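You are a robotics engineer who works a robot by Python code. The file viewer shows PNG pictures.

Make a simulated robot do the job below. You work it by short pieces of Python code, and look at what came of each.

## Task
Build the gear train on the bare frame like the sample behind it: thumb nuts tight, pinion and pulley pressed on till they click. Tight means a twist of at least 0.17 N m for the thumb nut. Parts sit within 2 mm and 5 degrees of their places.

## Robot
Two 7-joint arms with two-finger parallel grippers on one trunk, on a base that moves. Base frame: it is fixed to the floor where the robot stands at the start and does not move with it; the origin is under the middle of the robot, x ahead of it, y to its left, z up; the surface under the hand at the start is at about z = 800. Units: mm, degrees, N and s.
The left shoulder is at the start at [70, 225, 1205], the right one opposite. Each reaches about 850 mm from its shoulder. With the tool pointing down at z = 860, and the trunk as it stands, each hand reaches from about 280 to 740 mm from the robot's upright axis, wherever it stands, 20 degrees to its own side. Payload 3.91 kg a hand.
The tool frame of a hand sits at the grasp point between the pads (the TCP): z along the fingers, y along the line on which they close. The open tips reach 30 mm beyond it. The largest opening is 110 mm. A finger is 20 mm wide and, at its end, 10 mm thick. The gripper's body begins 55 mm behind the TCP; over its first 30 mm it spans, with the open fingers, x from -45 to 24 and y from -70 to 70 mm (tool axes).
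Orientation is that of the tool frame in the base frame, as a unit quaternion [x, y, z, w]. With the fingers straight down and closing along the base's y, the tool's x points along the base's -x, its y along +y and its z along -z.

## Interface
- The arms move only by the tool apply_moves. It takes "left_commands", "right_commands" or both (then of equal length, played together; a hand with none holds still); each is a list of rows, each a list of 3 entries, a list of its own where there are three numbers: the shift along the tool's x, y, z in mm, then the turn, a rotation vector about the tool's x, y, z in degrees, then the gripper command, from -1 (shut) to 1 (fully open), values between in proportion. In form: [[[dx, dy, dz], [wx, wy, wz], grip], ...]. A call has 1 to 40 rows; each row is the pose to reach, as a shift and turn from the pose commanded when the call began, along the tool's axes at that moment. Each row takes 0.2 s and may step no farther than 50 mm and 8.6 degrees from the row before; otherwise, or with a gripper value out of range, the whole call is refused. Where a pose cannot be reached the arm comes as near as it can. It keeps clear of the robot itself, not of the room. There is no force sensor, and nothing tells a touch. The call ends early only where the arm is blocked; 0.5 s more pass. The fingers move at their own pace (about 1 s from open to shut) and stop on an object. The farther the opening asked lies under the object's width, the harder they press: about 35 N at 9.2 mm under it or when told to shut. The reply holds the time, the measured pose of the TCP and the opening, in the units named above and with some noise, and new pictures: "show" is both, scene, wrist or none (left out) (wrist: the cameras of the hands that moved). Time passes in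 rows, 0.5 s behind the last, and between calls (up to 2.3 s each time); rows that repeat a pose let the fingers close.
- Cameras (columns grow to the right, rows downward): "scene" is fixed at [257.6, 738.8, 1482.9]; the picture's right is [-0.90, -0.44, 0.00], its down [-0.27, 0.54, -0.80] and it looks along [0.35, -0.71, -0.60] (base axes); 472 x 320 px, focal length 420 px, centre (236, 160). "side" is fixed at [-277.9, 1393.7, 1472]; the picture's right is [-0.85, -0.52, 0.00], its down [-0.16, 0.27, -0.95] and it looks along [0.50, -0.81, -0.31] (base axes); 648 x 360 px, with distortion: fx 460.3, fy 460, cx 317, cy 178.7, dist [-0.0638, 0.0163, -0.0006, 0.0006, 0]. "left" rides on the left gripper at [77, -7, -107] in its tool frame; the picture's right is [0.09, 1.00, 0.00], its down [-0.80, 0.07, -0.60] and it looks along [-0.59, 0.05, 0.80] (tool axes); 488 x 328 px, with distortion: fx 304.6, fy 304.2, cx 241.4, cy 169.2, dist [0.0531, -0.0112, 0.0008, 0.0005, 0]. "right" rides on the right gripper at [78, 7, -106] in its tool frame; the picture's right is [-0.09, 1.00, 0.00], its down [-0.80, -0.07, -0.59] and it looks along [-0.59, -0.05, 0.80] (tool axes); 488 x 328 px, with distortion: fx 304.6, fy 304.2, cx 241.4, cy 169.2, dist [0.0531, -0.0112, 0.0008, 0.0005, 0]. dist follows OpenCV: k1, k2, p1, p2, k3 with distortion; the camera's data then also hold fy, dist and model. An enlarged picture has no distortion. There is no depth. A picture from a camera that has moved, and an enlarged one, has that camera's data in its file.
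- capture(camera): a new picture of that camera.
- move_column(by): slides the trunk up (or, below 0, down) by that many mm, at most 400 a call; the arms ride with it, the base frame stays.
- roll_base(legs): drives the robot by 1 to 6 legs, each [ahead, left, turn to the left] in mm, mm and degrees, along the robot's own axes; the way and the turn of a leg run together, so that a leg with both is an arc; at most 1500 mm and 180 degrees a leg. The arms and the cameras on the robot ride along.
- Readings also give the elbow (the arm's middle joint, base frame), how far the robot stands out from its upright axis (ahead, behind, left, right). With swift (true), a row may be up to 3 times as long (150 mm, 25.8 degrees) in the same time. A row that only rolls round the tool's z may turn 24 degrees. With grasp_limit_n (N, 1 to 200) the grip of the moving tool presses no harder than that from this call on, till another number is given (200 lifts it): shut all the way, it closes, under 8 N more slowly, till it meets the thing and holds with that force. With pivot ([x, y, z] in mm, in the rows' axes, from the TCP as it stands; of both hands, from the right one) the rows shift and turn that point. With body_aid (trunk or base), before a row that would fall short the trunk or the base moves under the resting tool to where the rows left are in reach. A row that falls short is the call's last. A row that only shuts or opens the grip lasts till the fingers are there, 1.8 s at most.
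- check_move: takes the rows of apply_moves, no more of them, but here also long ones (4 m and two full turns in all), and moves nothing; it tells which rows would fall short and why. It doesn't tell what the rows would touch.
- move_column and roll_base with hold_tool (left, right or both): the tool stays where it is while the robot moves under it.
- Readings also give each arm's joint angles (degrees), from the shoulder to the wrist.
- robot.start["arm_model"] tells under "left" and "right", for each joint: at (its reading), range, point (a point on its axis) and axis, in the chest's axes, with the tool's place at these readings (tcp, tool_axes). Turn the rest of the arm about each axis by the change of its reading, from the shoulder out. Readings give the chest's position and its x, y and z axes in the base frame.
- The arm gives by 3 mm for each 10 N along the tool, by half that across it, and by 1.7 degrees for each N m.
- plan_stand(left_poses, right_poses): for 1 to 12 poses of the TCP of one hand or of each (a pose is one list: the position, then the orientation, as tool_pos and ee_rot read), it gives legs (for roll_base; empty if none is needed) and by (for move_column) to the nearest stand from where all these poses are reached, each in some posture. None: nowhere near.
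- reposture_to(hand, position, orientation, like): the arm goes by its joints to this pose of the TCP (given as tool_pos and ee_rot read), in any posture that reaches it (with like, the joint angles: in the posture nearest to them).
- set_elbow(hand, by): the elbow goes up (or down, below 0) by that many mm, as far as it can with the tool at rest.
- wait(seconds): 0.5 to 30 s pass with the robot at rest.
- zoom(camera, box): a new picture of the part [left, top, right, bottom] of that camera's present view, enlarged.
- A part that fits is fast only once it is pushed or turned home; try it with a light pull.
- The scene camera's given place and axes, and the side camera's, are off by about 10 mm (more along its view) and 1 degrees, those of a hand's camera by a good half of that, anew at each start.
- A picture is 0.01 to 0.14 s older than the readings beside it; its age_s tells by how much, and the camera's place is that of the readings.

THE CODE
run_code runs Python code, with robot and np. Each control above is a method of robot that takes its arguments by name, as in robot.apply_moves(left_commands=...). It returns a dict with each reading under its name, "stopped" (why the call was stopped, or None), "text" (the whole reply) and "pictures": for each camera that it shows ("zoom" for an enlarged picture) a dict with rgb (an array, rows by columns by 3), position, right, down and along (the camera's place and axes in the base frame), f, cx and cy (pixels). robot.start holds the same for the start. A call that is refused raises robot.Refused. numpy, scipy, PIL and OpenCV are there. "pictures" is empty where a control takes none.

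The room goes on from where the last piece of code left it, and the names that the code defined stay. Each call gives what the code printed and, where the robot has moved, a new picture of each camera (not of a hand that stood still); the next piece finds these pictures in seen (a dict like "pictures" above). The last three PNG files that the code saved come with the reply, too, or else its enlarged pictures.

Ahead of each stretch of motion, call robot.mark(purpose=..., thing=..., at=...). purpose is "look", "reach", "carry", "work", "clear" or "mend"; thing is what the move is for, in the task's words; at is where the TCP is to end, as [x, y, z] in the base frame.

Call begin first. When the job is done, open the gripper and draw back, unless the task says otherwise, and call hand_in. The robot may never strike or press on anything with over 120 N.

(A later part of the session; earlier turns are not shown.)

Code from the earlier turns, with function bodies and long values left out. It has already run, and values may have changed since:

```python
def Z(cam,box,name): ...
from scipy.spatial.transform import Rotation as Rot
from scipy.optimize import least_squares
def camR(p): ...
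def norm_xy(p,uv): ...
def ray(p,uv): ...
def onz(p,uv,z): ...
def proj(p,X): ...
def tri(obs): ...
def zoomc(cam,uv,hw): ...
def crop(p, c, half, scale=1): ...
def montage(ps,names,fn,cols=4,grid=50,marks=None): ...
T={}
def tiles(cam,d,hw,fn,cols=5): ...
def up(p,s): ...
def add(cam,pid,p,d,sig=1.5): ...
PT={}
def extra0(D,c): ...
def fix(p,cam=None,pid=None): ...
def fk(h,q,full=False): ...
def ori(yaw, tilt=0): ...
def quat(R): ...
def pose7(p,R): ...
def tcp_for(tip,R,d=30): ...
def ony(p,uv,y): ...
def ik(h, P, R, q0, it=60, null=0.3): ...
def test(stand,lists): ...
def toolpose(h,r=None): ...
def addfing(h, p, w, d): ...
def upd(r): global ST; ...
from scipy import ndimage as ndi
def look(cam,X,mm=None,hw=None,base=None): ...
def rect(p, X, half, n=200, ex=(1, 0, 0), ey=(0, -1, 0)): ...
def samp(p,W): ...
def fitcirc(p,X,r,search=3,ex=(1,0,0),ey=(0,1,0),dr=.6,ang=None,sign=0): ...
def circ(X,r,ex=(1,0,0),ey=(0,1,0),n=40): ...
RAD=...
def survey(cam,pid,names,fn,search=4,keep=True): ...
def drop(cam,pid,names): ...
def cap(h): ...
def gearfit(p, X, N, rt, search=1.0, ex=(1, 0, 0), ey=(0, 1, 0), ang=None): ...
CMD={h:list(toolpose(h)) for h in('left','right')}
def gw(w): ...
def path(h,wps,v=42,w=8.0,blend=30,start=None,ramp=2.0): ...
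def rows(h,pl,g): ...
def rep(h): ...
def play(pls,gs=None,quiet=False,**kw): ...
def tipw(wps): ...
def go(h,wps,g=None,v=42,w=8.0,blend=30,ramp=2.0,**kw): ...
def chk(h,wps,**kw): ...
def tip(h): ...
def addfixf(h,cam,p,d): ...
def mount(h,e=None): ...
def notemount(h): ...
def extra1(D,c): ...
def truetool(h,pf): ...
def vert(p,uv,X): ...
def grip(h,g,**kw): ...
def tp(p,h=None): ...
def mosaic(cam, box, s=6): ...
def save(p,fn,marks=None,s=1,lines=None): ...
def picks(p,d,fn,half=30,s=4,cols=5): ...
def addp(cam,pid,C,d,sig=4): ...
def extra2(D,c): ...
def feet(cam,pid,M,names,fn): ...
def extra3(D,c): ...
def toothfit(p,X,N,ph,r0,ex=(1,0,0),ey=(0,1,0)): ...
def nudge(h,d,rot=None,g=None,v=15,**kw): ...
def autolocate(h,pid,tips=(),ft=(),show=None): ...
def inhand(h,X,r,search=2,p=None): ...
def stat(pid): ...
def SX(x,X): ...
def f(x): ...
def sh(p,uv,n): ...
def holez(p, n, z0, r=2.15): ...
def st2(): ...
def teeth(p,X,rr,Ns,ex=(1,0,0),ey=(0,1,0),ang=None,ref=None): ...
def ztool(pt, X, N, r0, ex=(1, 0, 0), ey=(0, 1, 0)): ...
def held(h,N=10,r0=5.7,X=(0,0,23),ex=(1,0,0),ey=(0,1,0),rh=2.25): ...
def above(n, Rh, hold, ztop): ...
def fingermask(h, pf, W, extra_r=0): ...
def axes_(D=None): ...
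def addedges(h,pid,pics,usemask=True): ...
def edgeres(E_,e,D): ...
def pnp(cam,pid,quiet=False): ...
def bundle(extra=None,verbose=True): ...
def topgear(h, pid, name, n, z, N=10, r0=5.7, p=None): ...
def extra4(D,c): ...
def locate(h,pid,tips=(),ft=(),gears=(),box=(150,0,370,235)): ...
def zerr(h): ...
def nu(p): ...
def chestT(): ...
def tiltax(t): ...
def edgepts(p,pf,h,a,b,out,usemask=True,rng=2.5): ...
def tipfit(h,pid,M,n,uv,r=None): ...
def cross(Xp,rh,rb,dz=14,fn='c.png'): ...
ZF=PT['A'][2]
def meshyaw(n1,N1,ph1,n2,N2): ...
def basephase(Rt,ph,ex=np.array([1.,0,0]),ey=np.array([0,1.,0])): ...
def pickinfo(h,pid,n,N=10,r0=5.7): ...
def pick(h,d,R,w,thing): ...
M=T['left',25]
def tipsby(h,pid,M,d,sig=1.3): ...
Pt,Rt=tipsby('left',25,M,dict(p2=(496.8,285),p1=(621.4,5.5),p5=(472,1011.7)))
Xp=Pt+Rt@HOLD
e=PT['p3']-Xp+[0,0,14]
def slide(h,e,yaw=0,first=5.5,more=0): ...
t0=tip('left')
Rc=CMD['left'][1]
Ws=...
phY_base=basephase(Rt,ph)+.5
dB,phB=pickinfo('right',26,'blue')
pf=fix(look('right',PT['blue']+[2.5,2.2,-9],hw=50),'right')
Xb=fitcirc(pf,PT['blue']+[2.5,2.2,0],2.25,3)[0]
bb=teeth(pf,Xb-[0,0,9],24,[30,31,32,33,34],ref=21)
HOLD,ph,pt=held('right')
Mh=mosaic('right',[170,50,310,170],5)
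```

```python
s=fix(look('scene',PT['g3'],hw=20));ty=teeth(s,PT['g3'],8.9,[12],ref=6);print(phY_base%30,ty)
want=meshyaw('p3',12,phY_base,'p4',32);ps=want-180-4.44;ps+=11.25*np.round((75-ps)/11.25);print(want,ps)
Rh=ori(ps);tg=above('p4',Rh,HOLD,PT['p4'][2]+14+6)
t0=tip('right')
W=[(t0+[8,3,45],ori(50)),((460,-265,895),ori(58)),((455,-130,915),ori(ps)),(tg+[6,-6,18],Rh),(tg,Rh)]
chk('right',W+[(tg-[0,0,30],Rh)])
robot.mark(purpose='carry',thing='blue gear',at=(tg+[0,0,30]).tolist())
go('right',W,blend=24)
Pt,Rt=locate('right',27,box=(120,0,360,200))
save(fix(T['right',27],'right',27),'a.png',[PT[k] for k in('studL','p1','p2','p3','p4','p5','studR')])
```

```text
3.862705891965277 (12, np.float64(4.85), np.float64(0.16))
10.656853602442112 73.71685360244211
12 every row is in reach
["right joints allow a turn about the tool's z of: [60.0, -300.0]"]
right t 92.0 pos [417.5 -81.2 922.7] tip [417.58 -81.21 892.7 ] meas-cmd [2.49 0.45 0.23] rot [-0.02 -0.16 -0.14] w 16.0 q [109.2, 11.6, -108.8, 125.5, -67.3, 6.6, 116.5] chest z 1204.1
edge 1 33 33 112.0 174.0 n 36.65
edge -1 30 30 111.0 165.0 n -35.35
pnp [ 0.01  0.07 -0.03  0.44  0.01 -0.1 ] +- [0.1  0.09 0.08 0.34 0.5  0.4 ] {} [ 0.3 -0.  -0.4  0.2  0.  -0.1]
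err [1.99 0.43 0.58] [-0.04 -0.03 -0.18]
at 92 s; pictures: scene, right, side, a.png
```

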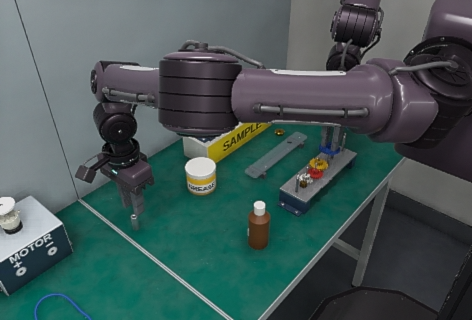

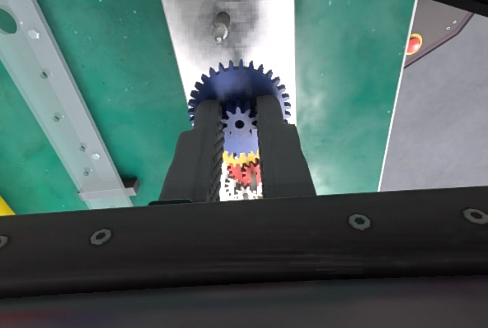

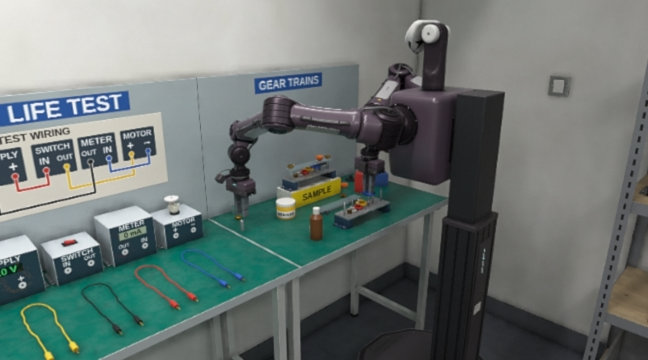

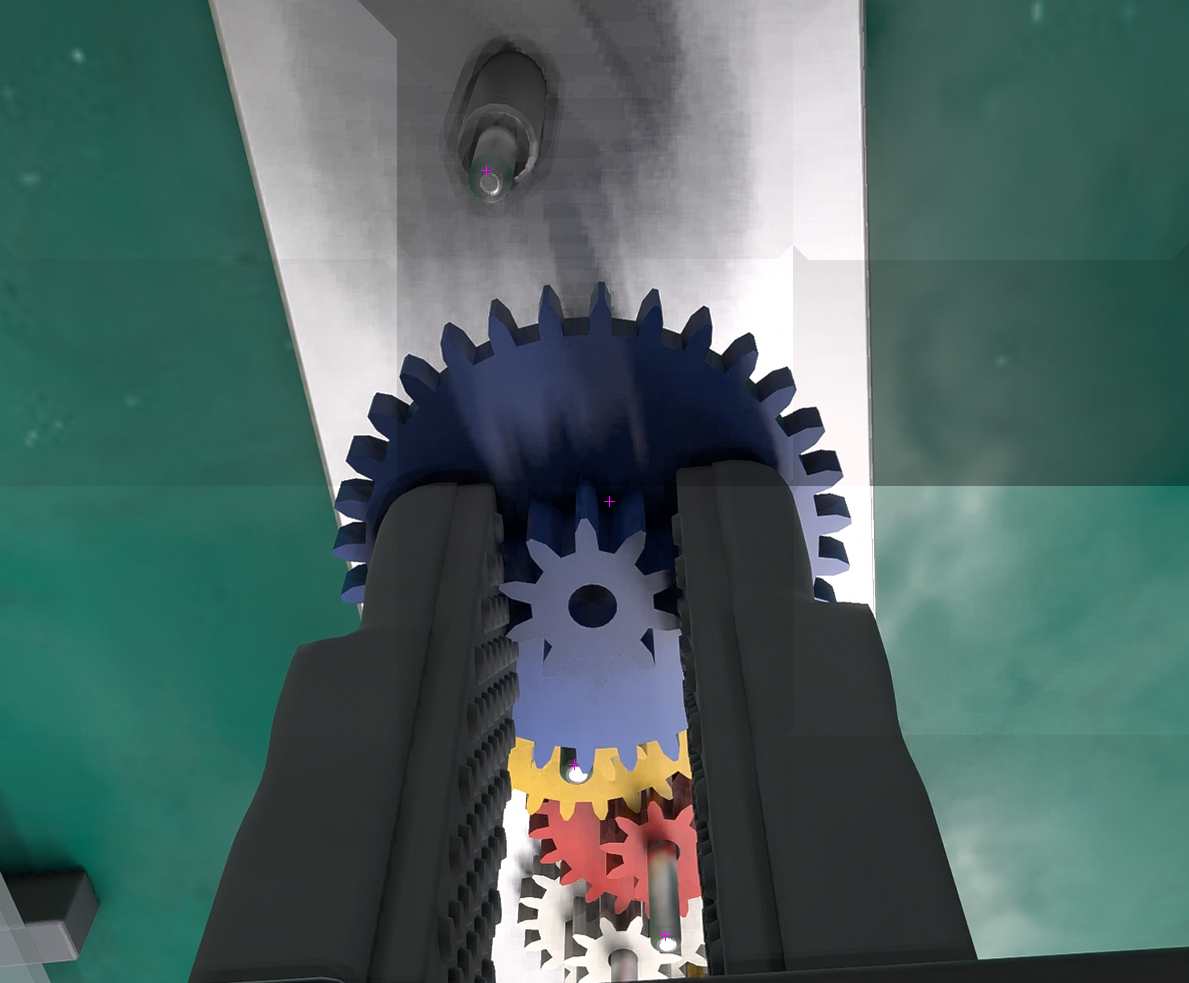

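```python
M=T['right',27]
dd=dict(p5=(490,182),p3=(576,774),p2=(667,944));C=picks(M,dd,'a.png',25,6)
Pt,Rt=tipsby('right',27,M,dd)
HOLD,ph,pt=held('right',X=HOLD);Xp=Pt+Rt@HOLD;e=PT['p4']-Xp+[0,0,14];print(e,Pt-CMD['right'][0])
tb=teeth(tp(M,'right'),HOLD+[0,0,9],24,[32],ref=21,ang=np.arange(-45,45,.5));print(tb,'have',basephase(Rt,tb[1])%11.25,'want',want,meshyaw('p3',12,ty[1],'p4',32))
s1,s2=cross(Xp,2.25,25.4)
```

```text
pnp [ 0.14  0.1  -0.02  0.17 -0.57 -0.46] +- [0.1  0.08 0.06 0.27 0.32 0.21] {'p5': [-0.8, 0.8], 'p3': [0.3, -1.0], 'p2': [-0.4, -0.6]} [-0.1 -0.3 -0.4  0.7  0.5  0.3]
held [ 0.08 -0.2  21.36] hole [ 0.08 -0.2  21.36] 2.267 phase -0.85 [ 0.   -0.    0.02 -0.01 -0.   -0.    0.    0.    0.01 -0.02]
[-1.81  0.61 -6.5 ] [ 1.84 -0.5   0.37]
(32, np.float64(-4.78), np.float64(0.18)) have 10.826572495635475 want 10.656853602442112 10.286618311929097
at 92 s; pictures: a.png, c.png
```

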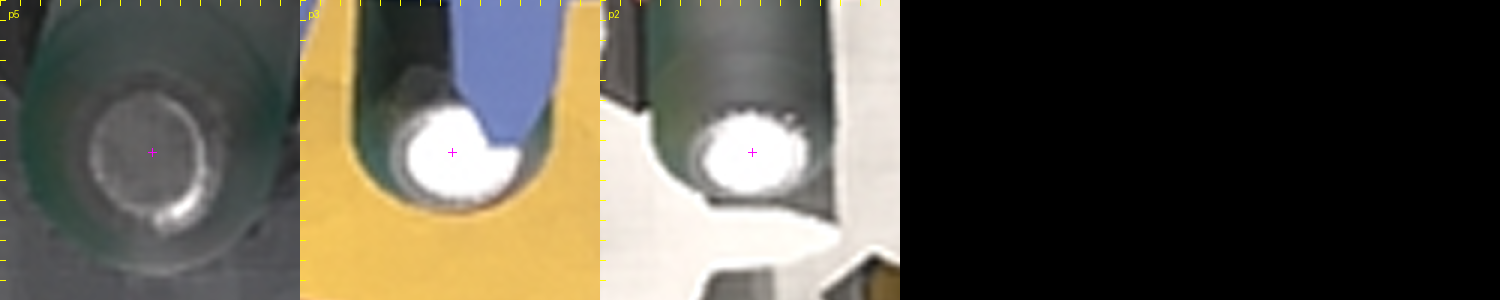

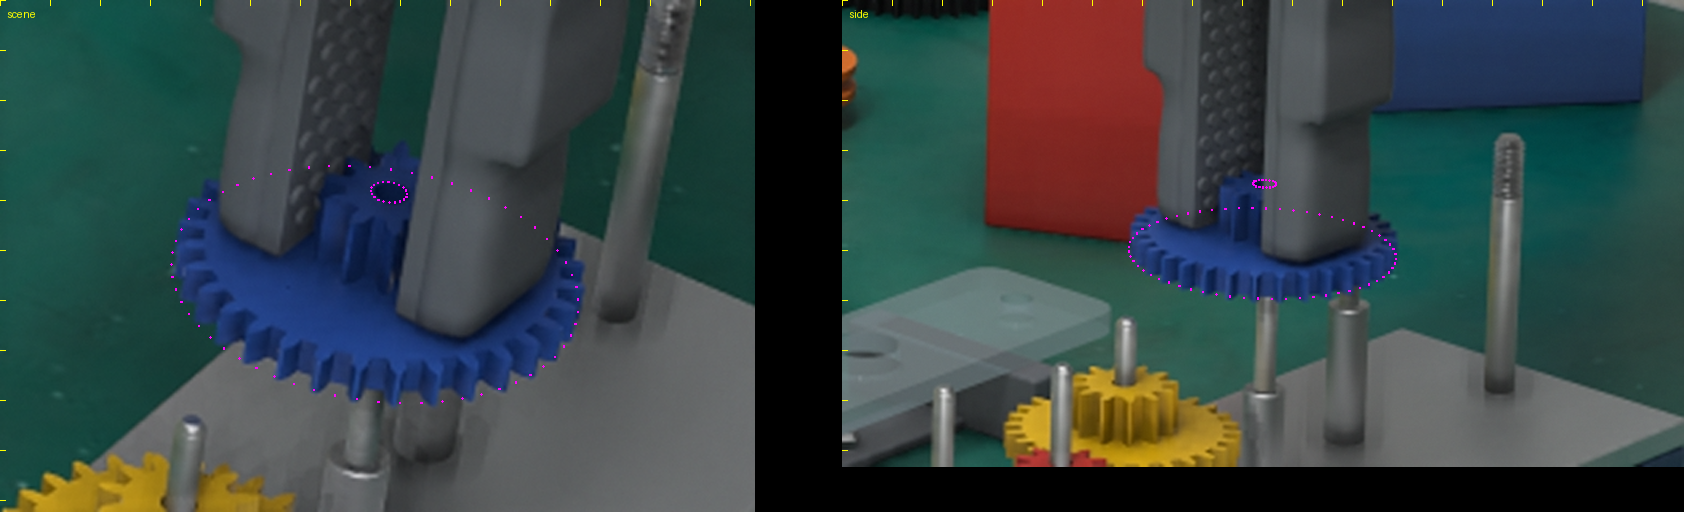

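```python
robot.mark(purpose='carry',thing='blue gear',at=[415.2,-81.7,896])
slide('right',e,-.3)
if zerr('right')<2.8:
    nudge('right',[0,0,-15.2],v=4,ramp=0)
s1,s2=cross(np.r_[PT['p4'][:2],ZF+35.5],2.25,25.4)
```

```text
["right joints allow a turn about the tool's z of: [60.0, -300.0]"]
right t 93.1 pos [415.9 -79.7 912. ] tip [416.02 -79.76 882.  ] meas-cmd [2.7  1.33 1.52] rot [-0.12 -0.23  0.07] w 16.0 q [107.6, 10.8, -110.1, 125.1, -66.7, 4.4, 116.6] chest z 1204.1
["right joints allow a turn about the tool's z of: [60.0, -300.0]"]
right t 94.1 pos [414.5 -80.  897.8] tip [414.79 -80.08 867.8 ] meas-cmd [1.3  1.03 2.52] rot [-0.16 -0.55  0.07] w 16.0 q [105.9, 9.9, -111.7, 124.3, -66.0, 2.0, 116.4] chest z 1203.9
at 94 s; pictures: scene, right, side, c.png
```

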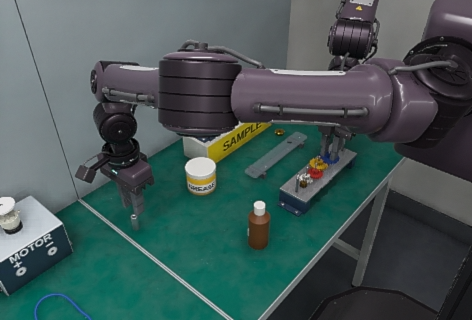

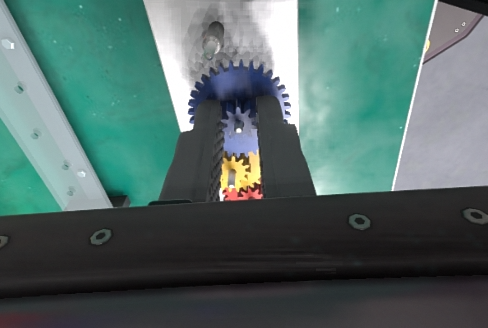

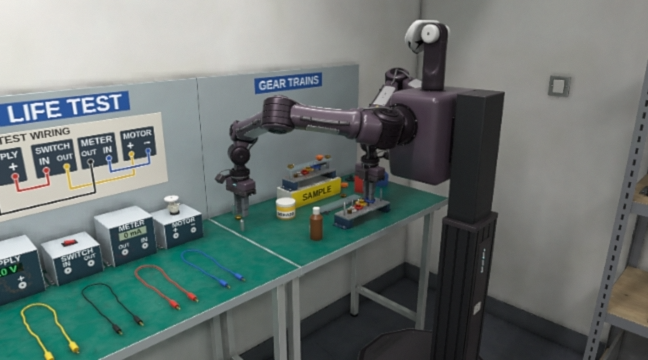

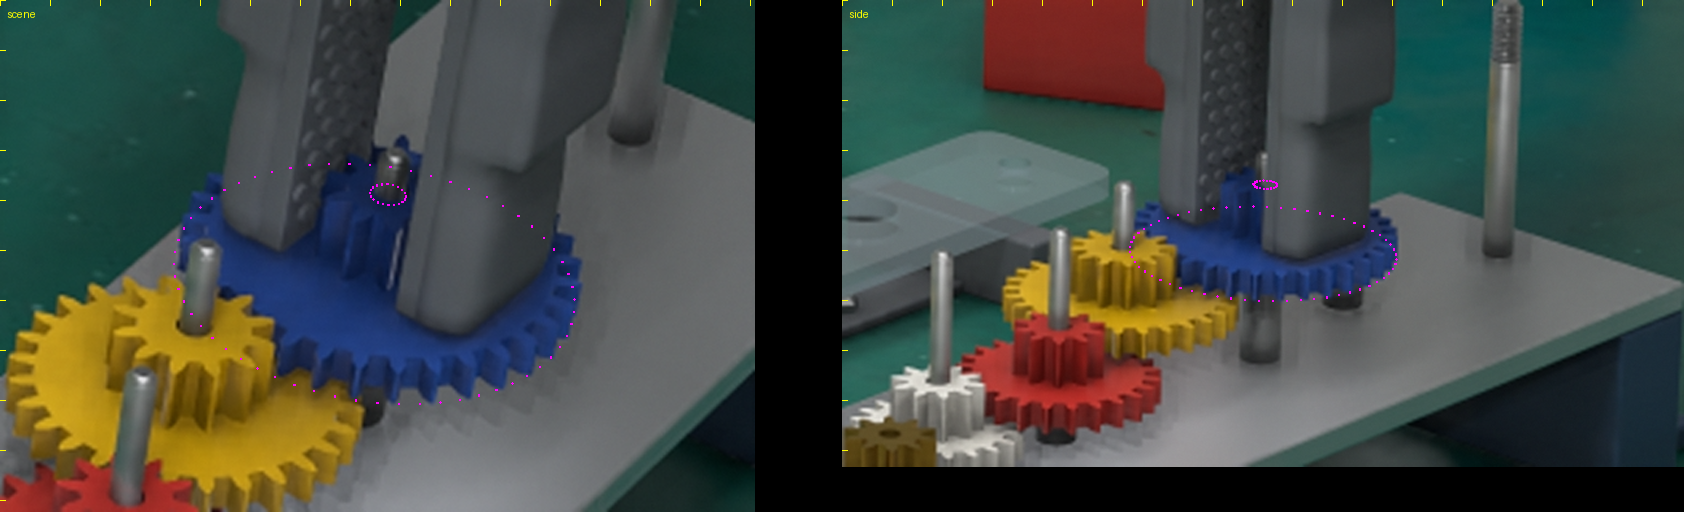

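```python
phB_base=basephase(Rt,ph)-.3;print(phB_base%36)
t0=tip('right');Rc=CMD['right'][1];B=PT['black']*[1,1,0]
W=[(t0+[0,0,46],Rc),((520,-230,925),ori(45)),(B+[-22,14,915],ori(-8)),(B+[0,0,848],ori(-10))]
chk('right',W+[(B+[0,0,810],ori(-10))])
robot.mark(purpose='clear',thing='blue gear',at=[415,-81,942])
grip('right',gw(24),quiet=True)
robot.mark(purpose='reach',thing='black gear',at=(B+[0,0,878]).tolist())
go('right',W,blend=26)
cap('right');notemount('right');survey('right',28,['black'],'a.png')
p=look('right',PT['black']-[0,0,10],hw=60);pf=fix(p,'right');X=fitcirc(pf,PT['black'],2.25,3)[0]
for z in(803.8,804.8,805.8):
    n,pb,a=teeth(pf,np.r_[X[:2],z],27,[36],ref=24);print(z,pb,a,toothfit(pf,np.r_[X[:2],z],36,pb+5,25.2)[:2])
print(X,fitcirc(pf,X,6.8,0));Pt,Rt=truetool('right',pf);print(Pt,Pt-CMD['right'][0]);save(pf,'a.png',s=2)
s1,s2=cross(np.r_[PT['p4'][:2],ZF+35.5],2.25,25.4)
```

```text
2.096556869086143
17 every row is in reach
["right joints allow a turn about the tool's z of: [60.0, -300.0]"]
["right joints allow a turn about the tool's z of: [70.0, -300.0]"]
right t 98.6 pos [ 675.1 -436.1  879.4] tip [ 675.05 -436.04  849.4 ] meas-cmd [ 0.72 -2.45  1.4 ] rot [0.12 0.1  0.13] w 23.9 q [96.6, 27.0, -123.0, 52.4, -68.7, 22.6, 115.8] chest z 1206.7
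black [ 675.36 -432.85  822.79] d [0.97 0.8  0.  ] r 2.28 q 0.000
803.8 -2.92 0.19 (array([ 675.46, -432.9 ,  803.8 ]), np.float64(25.22428176897527))
804.8 -2.95 0.18 (array([ 675.12, -432.82,  804.8 ]), np.float64(25.094447376993294))
805.8 -3.06 0.13 (array([ 674.78, -432.73,  805.8 ]), np.float64(24.975173491691883))
[ 675.32 -432.88  822.79] (array([ 675.13, -432.84,  822.79]), np.float64(6.964817217068776), 0.03414722523621795)
[ 675.55 -434.98  877.65] [ 1.16 -1.33 -0.35]
at 99 s; pictures: scene, right, side, a.png, c.png
```

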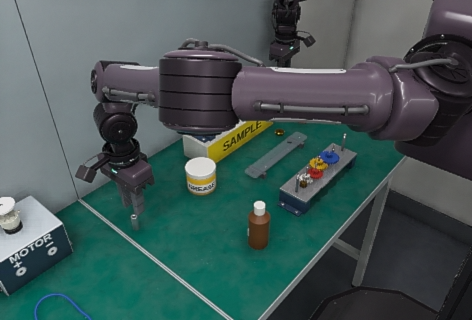

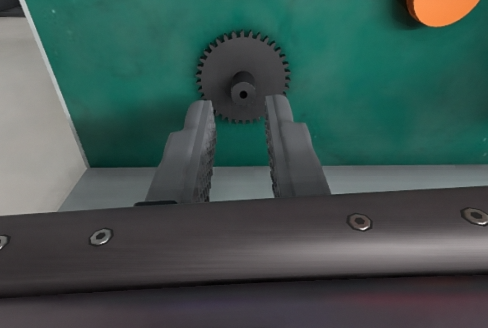

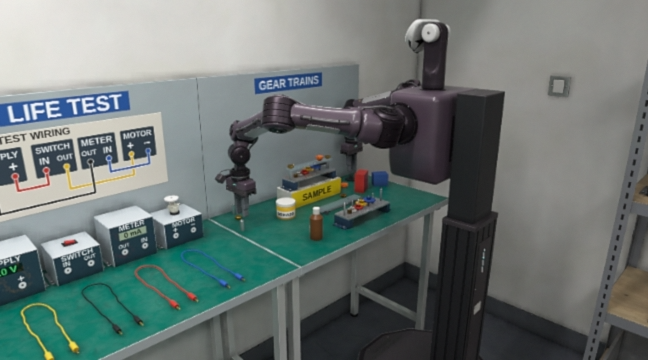

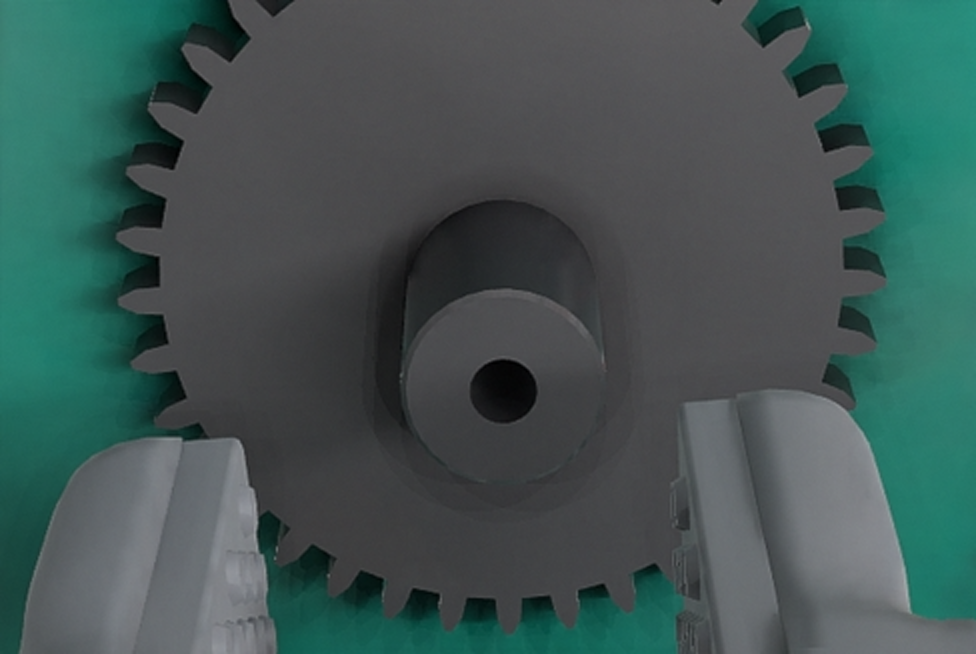

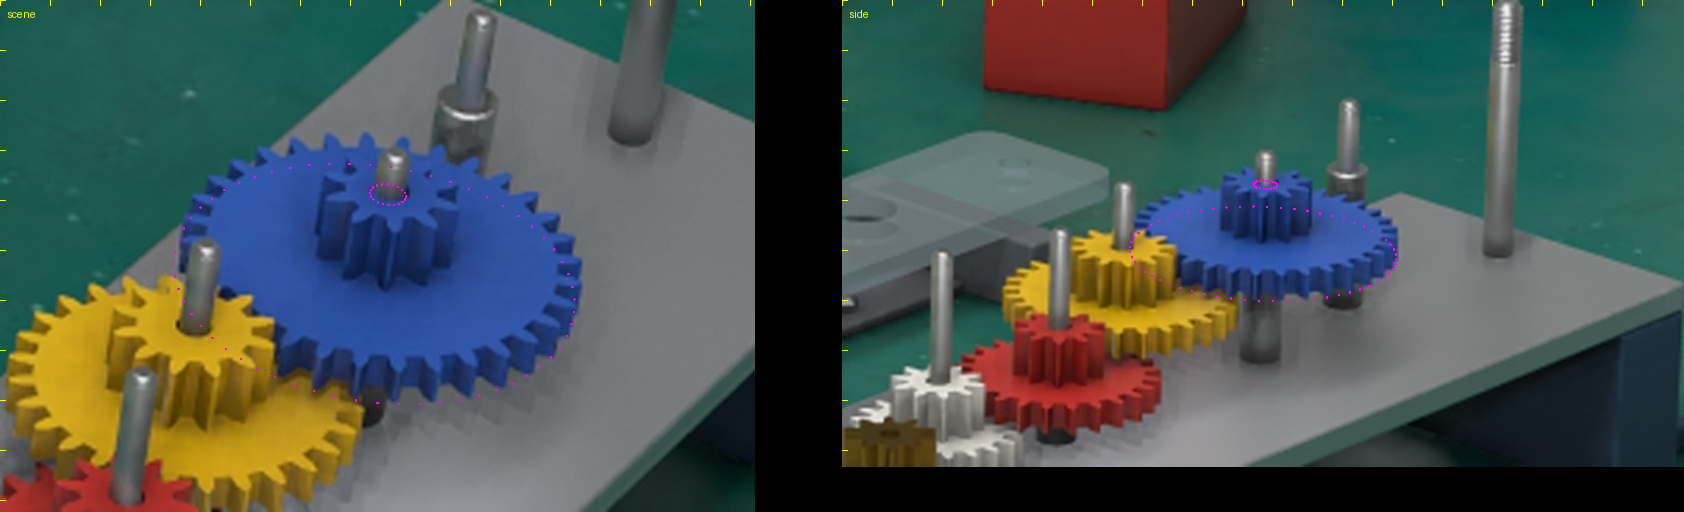

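```python
d=np.array([675.4,-432.9,808.8])-(Pt+30*Rt[:,2]);print(d)
pick('right',d,ori(-10.1),23,'black gear')
def heldblack(X):
    Mh=mosaic('right',[165,45,315,175],6);pt=tp(Mh,'right')
    X,r,q=fitcirc(pt,X,2.25,3);o=np.array(pt['position'])
    ang=np.arange(-80,80,.5);best=None
    for zt in np.arange(-1.5,1.6,.25):
        Xt=o+(X-o)*(X[2]+zt-o[2])/(X[2]-o[2]);Xb=Xt+[0,0,18.5]
        n,pb,a=teeth(pt,Xb,27,[36],ref=24,ang=ang)
        pts=[]
        for k in range(-8,8):
            A=np.radians(pb+5+k*10);D=np.array([np.cos(A),np.sin(A),0]);rr=np.linspace(24.2,26.2,81)
            g=np.linalg.norm(ndi.gaussian_filter1d(samp(pt,Xb+rr[:,None]*D),3,axis=0,order=1,mode='nearest'),axis=1);pts.append((A,rr[g.argmax()]))
        pts=np.array(pts);s=least_squares(lambda x:pts[:,1]-x[2]-x[0]*np.cos(pts[:,0])-x[1]*np.sin(pts[:,0]),[0,0,25.2],loss='cauchy',f_scale=.05)
        if best is None or abs(s.x[2]-25.2)<best[0]:best=(abs(s.x[2]-25.2),Xt,s.x,pb,r)
    print('hub top',best[1],'wheel centre off, r',best[2],'phase',best[3],'hole r',best[4]);save(pt,'a.png');return best[1],best[3]
HOLD,ph=heldblack(np.array([0,0,17.]))
```

```text
[ -0.08   2.04 -38.85]
["right joints allow a turn about the tool's z of: [70.0, -300.0]"]
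["right joints allow a turn about the tool's z of: [70.0, -300.0]"]
right t 101.3 pos [ 673.4 -431.5  841. ] tip [ 673.34 -431.49  811.  ] meas-cmd [-0.9   0.1   1.85] rot [0.01 0.11 0.  ] w 12.8 q [91.9, 25.8, -122.5, 50.0, -65.6, 21.0, 116.3] chest z 1206.7
hub top [-1.37 -0.19 17.5 ] wheel centre off, r [-0.02  0.08 25.2 ] phase 3.16 hole r 2.2812933683243077
at 101 s; pictures: scene, right, side, a.png
```

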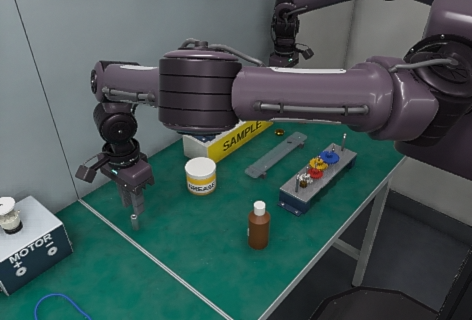

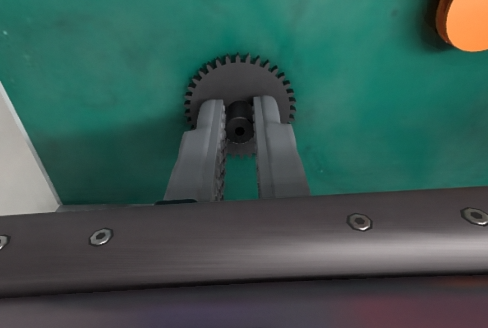

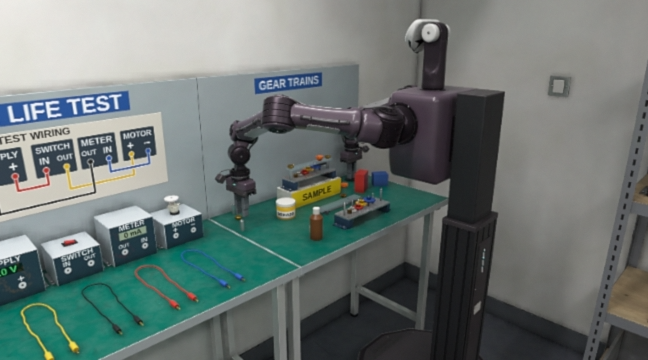

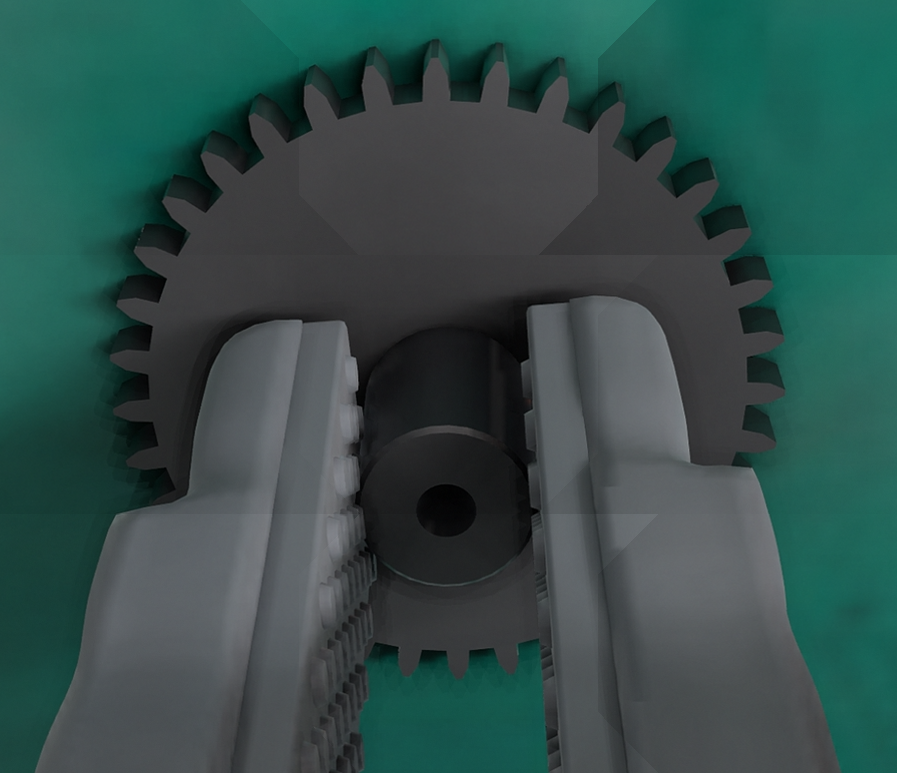

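```python
s=fix(look('scene',PT['g4'],hw=20));print(phB_base%36,teeth(s,PT['g4']+[0,0,.3],7.4,[10],ref=4.7))
want=meshyaw('p4',10,phB_base,'p5',36);ps=want-180+ph;ps+=10*np.round((76-ps)/10);print(want,ps)
Rh=ori(ps);tg=above('p5',Rh,HOLD,PT['p5'][2]+23.5+6)
t0=tip('right')
W=[(t0+[-6,2,112],ori(-10)),((530,-250,932),ori(42)),(tg+[8,-4,26],Rh),(tg,Rh)]
chk('right',W+[(tg-[0,0,21],Rh)])
robot.mark(purpose='carry',thing='black gear',at=(tg+[0,0,30]).tolist())
go('right',W,blend=24)
Pt,Rt=locate('right',29,box=(120,0,360,200))
save(fix(T['right',29],'right',29),'b.png',[PT[k] for k in('studL','p1','p2','p3','p4','p5','studR')])
HOLD,ph=heldblack(HOLD)
```

```text
2.096556869086143 (10, np.float64(1.46), np.float64(0.09))
6.978415074651991 80.13841507465199
17 every row is in reach
["right joints allow a turn about the tool's z of: [70.0, -290.0]"]
right t 105.9 pos [ 413.4 -116.6  926.1] tip [ 413.35 -116.64  896.1 ] meas-cmd [-0.23  0.67 -1.75] rot [-0.07  0.09 -0.28] w 12.8 q [110.5, 19.1, -110.6, 129.9, -67.4, 6.3, 106.5] chest z 1203.1
edge 1 26 29 153.0 206.0 n 36.10
edge -1 35 36 138.0 204.0 n -35.75
pnp [-0.01  0.03 -0.03  0.08  0.25 -0.36] +- [0.1  0.08 0.08 0.31 0.52 0.42] {} [ 0.3 -0.1 -0.5  0.1  0.1  0.1]
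err [ 0.15 -0.   -1.27] [-0.08  0.11 -0.26]
hub top [-1.31 -0.23 17.5 ] wheel centre off, r [-0.    0.07 25.18] phase 3.2 hole r 2.2755753865021844
at 106 s; pictures: scene, right, side, b.png, a.png
```

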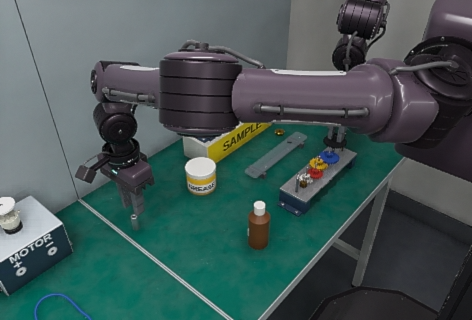

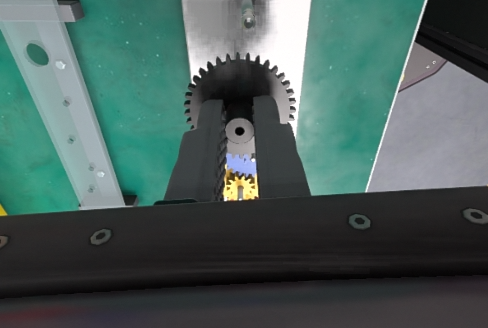

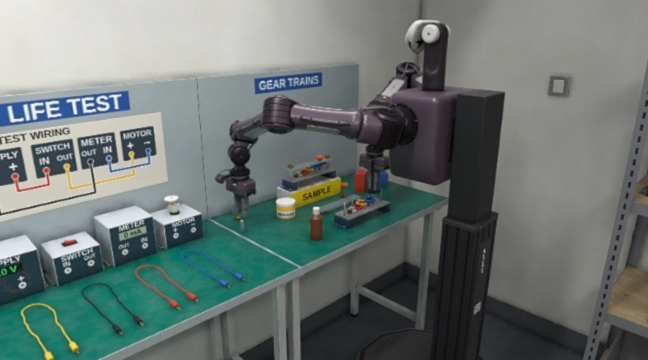

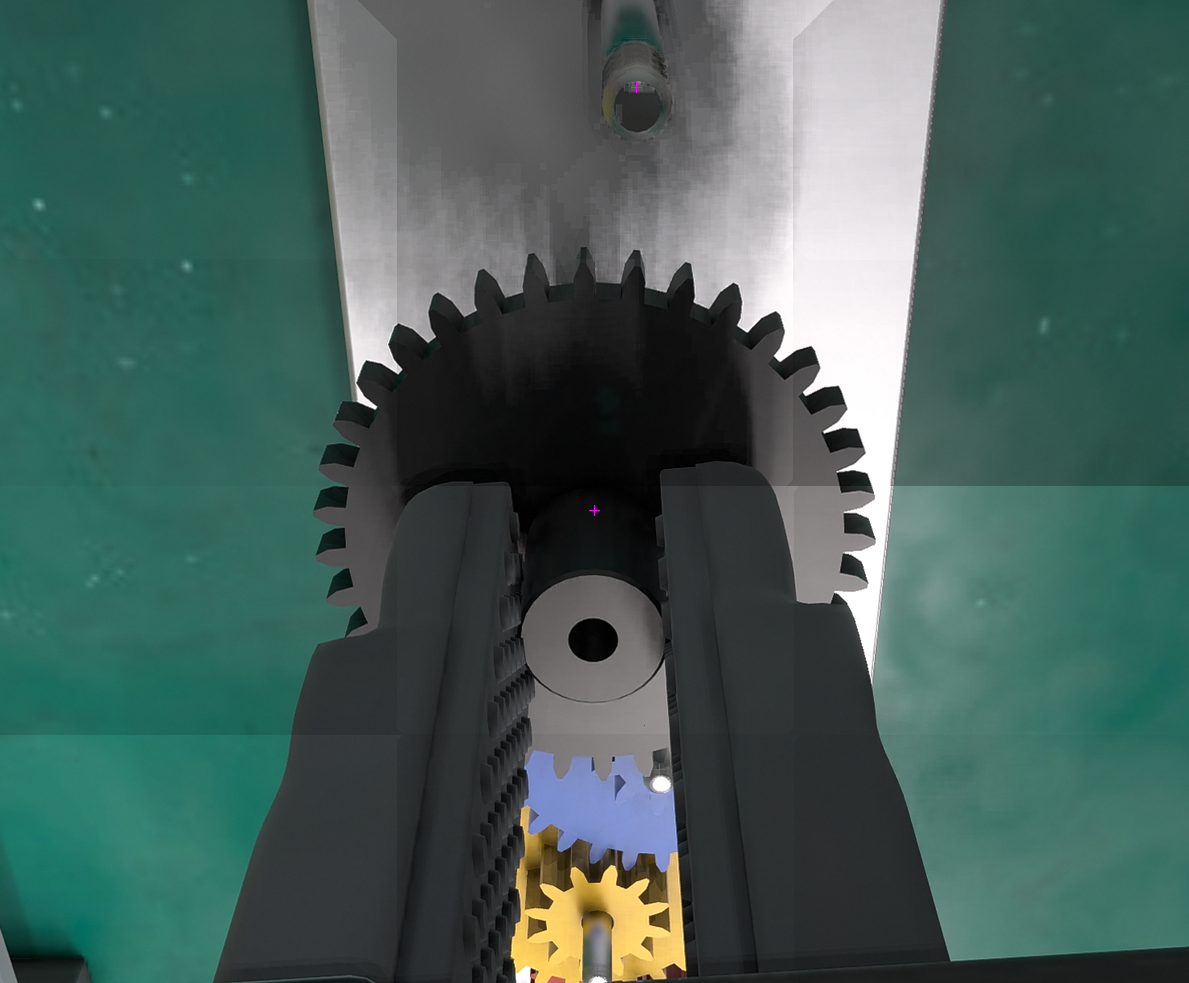

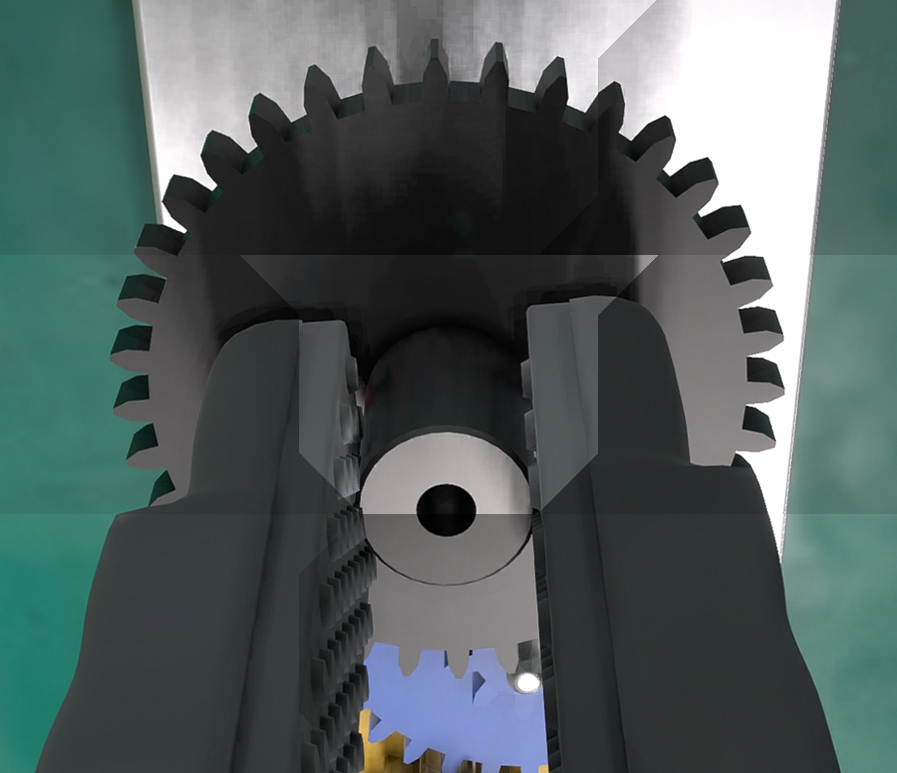

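```python
M=T['right',29]
dd=dict(studR=(637,108),p4=(660,783.5));C=picks(M,dd,'a.png',35,6)
Pt,Rt=tipsby('right',29,M,dd)
Xp=Pt+Rt@HOLD;e=PT['p5']-Xp+[0,0,23.5];print(e,Pt-CMD['right'][0]);print('have',basephase(Rt,ph)%10,'want',want)
s1,s2=cross(Xp,2.25,28.4,23.5)
```

```text
pnp [ 0.11  0.05 -0.02 -0.03 -0.81 -1.14] +- [0.1  0.06 0.07 0.23 0.3  0.21] {'studR': [-0.2, 0.2], 'p4': [-0.2, -0.9]} [ 0.  -0.3 -0.5  0.5  0.4  0.3]
[ 0.21  1.65 -4.59] [-0.2  -1.51 -1.41]
have 6.685374403102003 want 6.978415074651991
at 106 s; pictures: c.png
```

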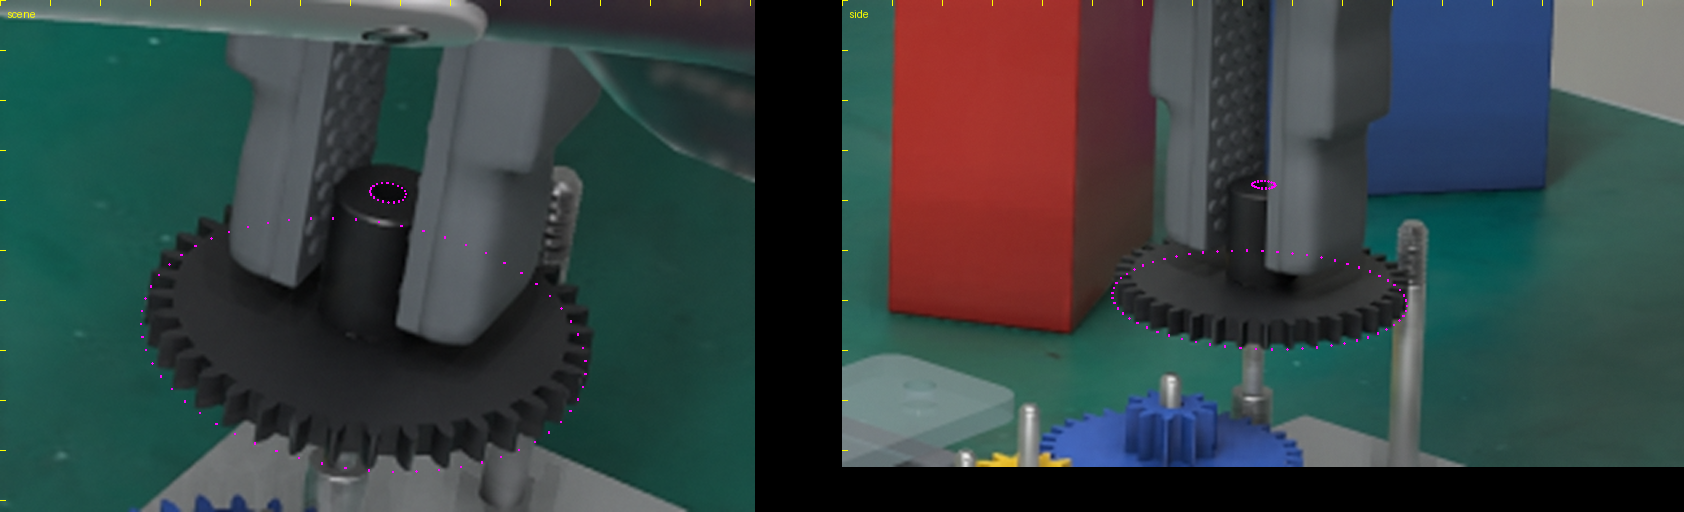

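```python
robot.mark(purpose='carry',thing='black gear',at=[413.8,-117,907.7])
slide('right',e,.3,first=4.5)
if zerr('right')<1.8:
    nudge('right',[0,0,-9.7],v=4,ramp=0)
s1,s2=cross(np.r_[PT['p5'][:2],ZF+28.2+23.5],2.25,28.4,23.5)
```

```text
["right joints allow a turn about the tool's z of: [70.0, -290.0]"]
right t 107.0 pos [ 414.7 -116.2  918.5] tip [ 414.61 -116.28  888.5 ] meas-cmd [ 0.86 -0.57 -0.27] rot [-0.15  0.18 -0.09] w 12.8 q [110.0, 18.1, -112.1, 129.0, -66.2, 5.2, 105.8] chest z 1204.4
["right joints allow a turn about the tool's z of: [70.0, -290.0]"]
right t 108.0 pos [ 414.3 -116.9  908.5] tip [ 414.21 -116.98  878.5 ] meas-cmd [ 0.46 -1.27 -0.57] rot [-0.15  0.18 -0.09] w 12.8 q [108.7, 17.5, -113.2, 128.3, -65.7, 3.6, 105.5] chest z 1204.4
at 108 s; pictures: scene, right, side, c.png
```

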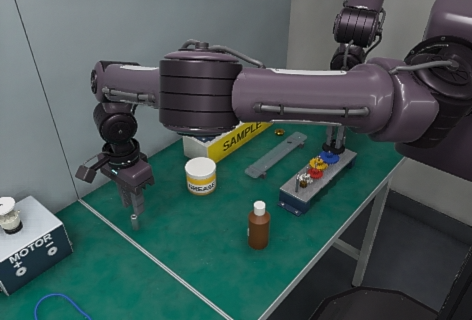

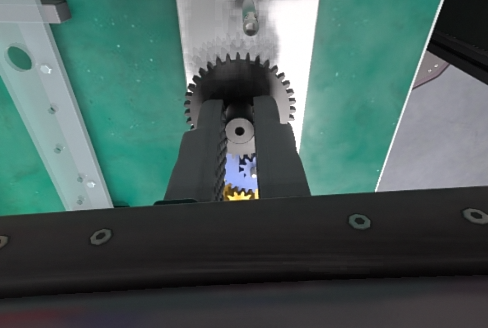

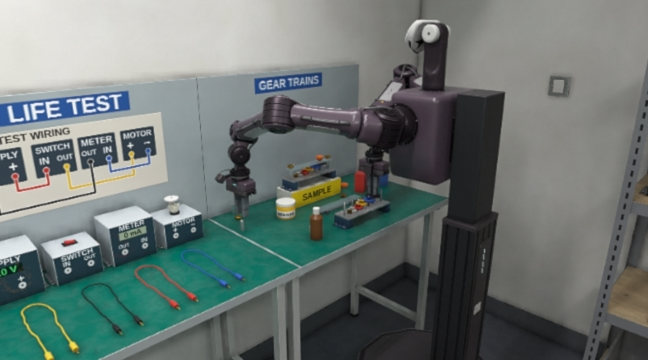

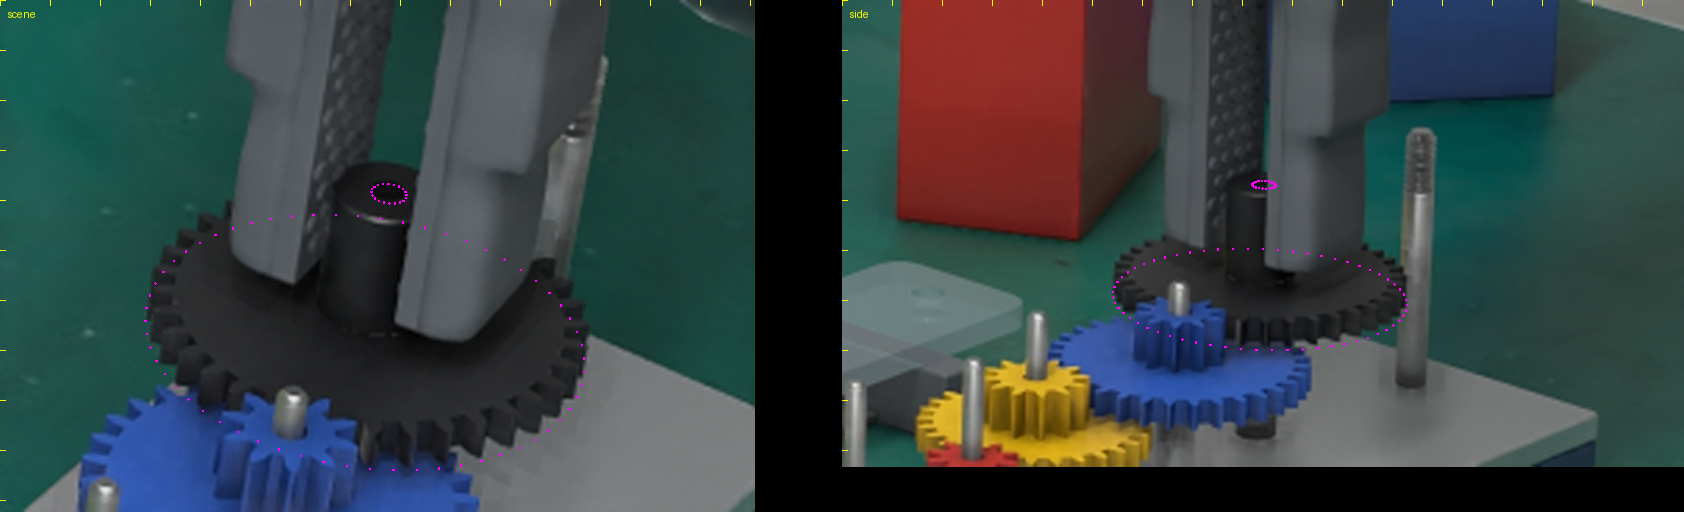

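```python
t0=tip('right');Rc=CMD['right'][1]
robot.mark(purpose='clear',thing='black gear',at=[575,-295,955])
grip('right',gw(22),quiet=True)
pl=path('right',tipw([(t0+[0,0,42],Rc),((575,-295,925),ori(76))]),blend=26)
play({'right':pl},{'right':[gw(22)]*3+[gw(38)]*(len(pl)-3)})
cap('left');notemount('left');RAD.update(sp1=6.85,sp2=6.85)
survey('left',30,['sp2','sp1','nut1'],'a.png')
bundle(extra4,['sp1','sp2','nut1'])
p=look('left',PT['sp2']-[0,0,15],hw=45);pf=fix(p,'left',30);save(pf,'b.png',s=2,lines=np.vstack([circ(PT['sp2'],7),circ(PT['sp2'],3.3),circ(PT['sp2']-[0,0,36.5],7)]))
print(fitcirc(pf,PT['sp2'],6.9,1),fitcirc(pf,PT['sp2'],4.1,.5,dr=.3))
Pt,Rt=truetool('left',pf);print(Pt,Pt-CMD['left'][0],np.degrees(Rot.from_matrix(Rt@CMD['left'][1].T).as_rotvec()))
s1,s2=cross(np.r_[PT['p5'][:2],ZF+28.2+23.5],2.25,28.4,23.5)
```

```text
["right joints allow a turn about the tool's z of: [70.0, -290.0]"]
["right joints allow a turn about the tool's z of: [110.0, -240.0]"]
right t 111.0 pos [ 577.  -294.8  955.1] tip [ 576.91 -294.87  925.1 ] meas-cmd [2.  0.2 0.1] rot [-0.14  0.18  0.19] w 38.0 q [116.5, 34.5, -123.8, 99.6, -68.7, 18.2, 63.9] chest z 1204.5
sp2 [734.48 271.34 835.93] d [-0.53  0.36  0.  ] r 6.87 q 0.037
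sp1 [864.67 170.28 835.92] d [-0.92  0.97  0.  ] r 6.98 q 0.033
nut1 [811.51 203.57 811.9 ] d [-0.67  0.43  0.  ] r 3.36 q 0.003
rms 0.5 0.33
scene [-0.63 -0.58 -0.14  6.89  2.4  -6.29] +- [0.07 0.06 0.05 1.07 1.22 1.  ]
side [ 0.05 -0.35  0.04 -2.3  -5.42  1.49] +- [0.08 0.07 0.07 2.   2.25 2.18]
left [-0.29 -0.16  0.6  -3.57 -2.18  8.41] +- [0.06 0.05 0.05 0.15 0.18 0.27]
right [-0.03  0.28 -0.19 -0.14  7.66  6.97] +- [0.09 0.06 0.05 0.18 0.24 0.27]
nut1 [812.13 203.12 811.94] [0.46 0.41 0.42]
sp1 [865.6  169.39 835.84] [0.53 0.44 0.43]
sp2 [734.95 271.01 835.86] [0.41 0.38 0.43]
(array([734.94, 271.01, 835.86]), np.float64(6.8859826924617815), 0.035196827859784174) (array([734.93, 270.68, 835.86]), np.float64(4.283056353381378), 0.013164073417234527)
[732.46 269.17 888.44] [-2.54 -1.8   2.44] [-0.22 -0.09 -0.06]
at 111 s; pictures: scene, right, side, a.png, b.png, c.png
```

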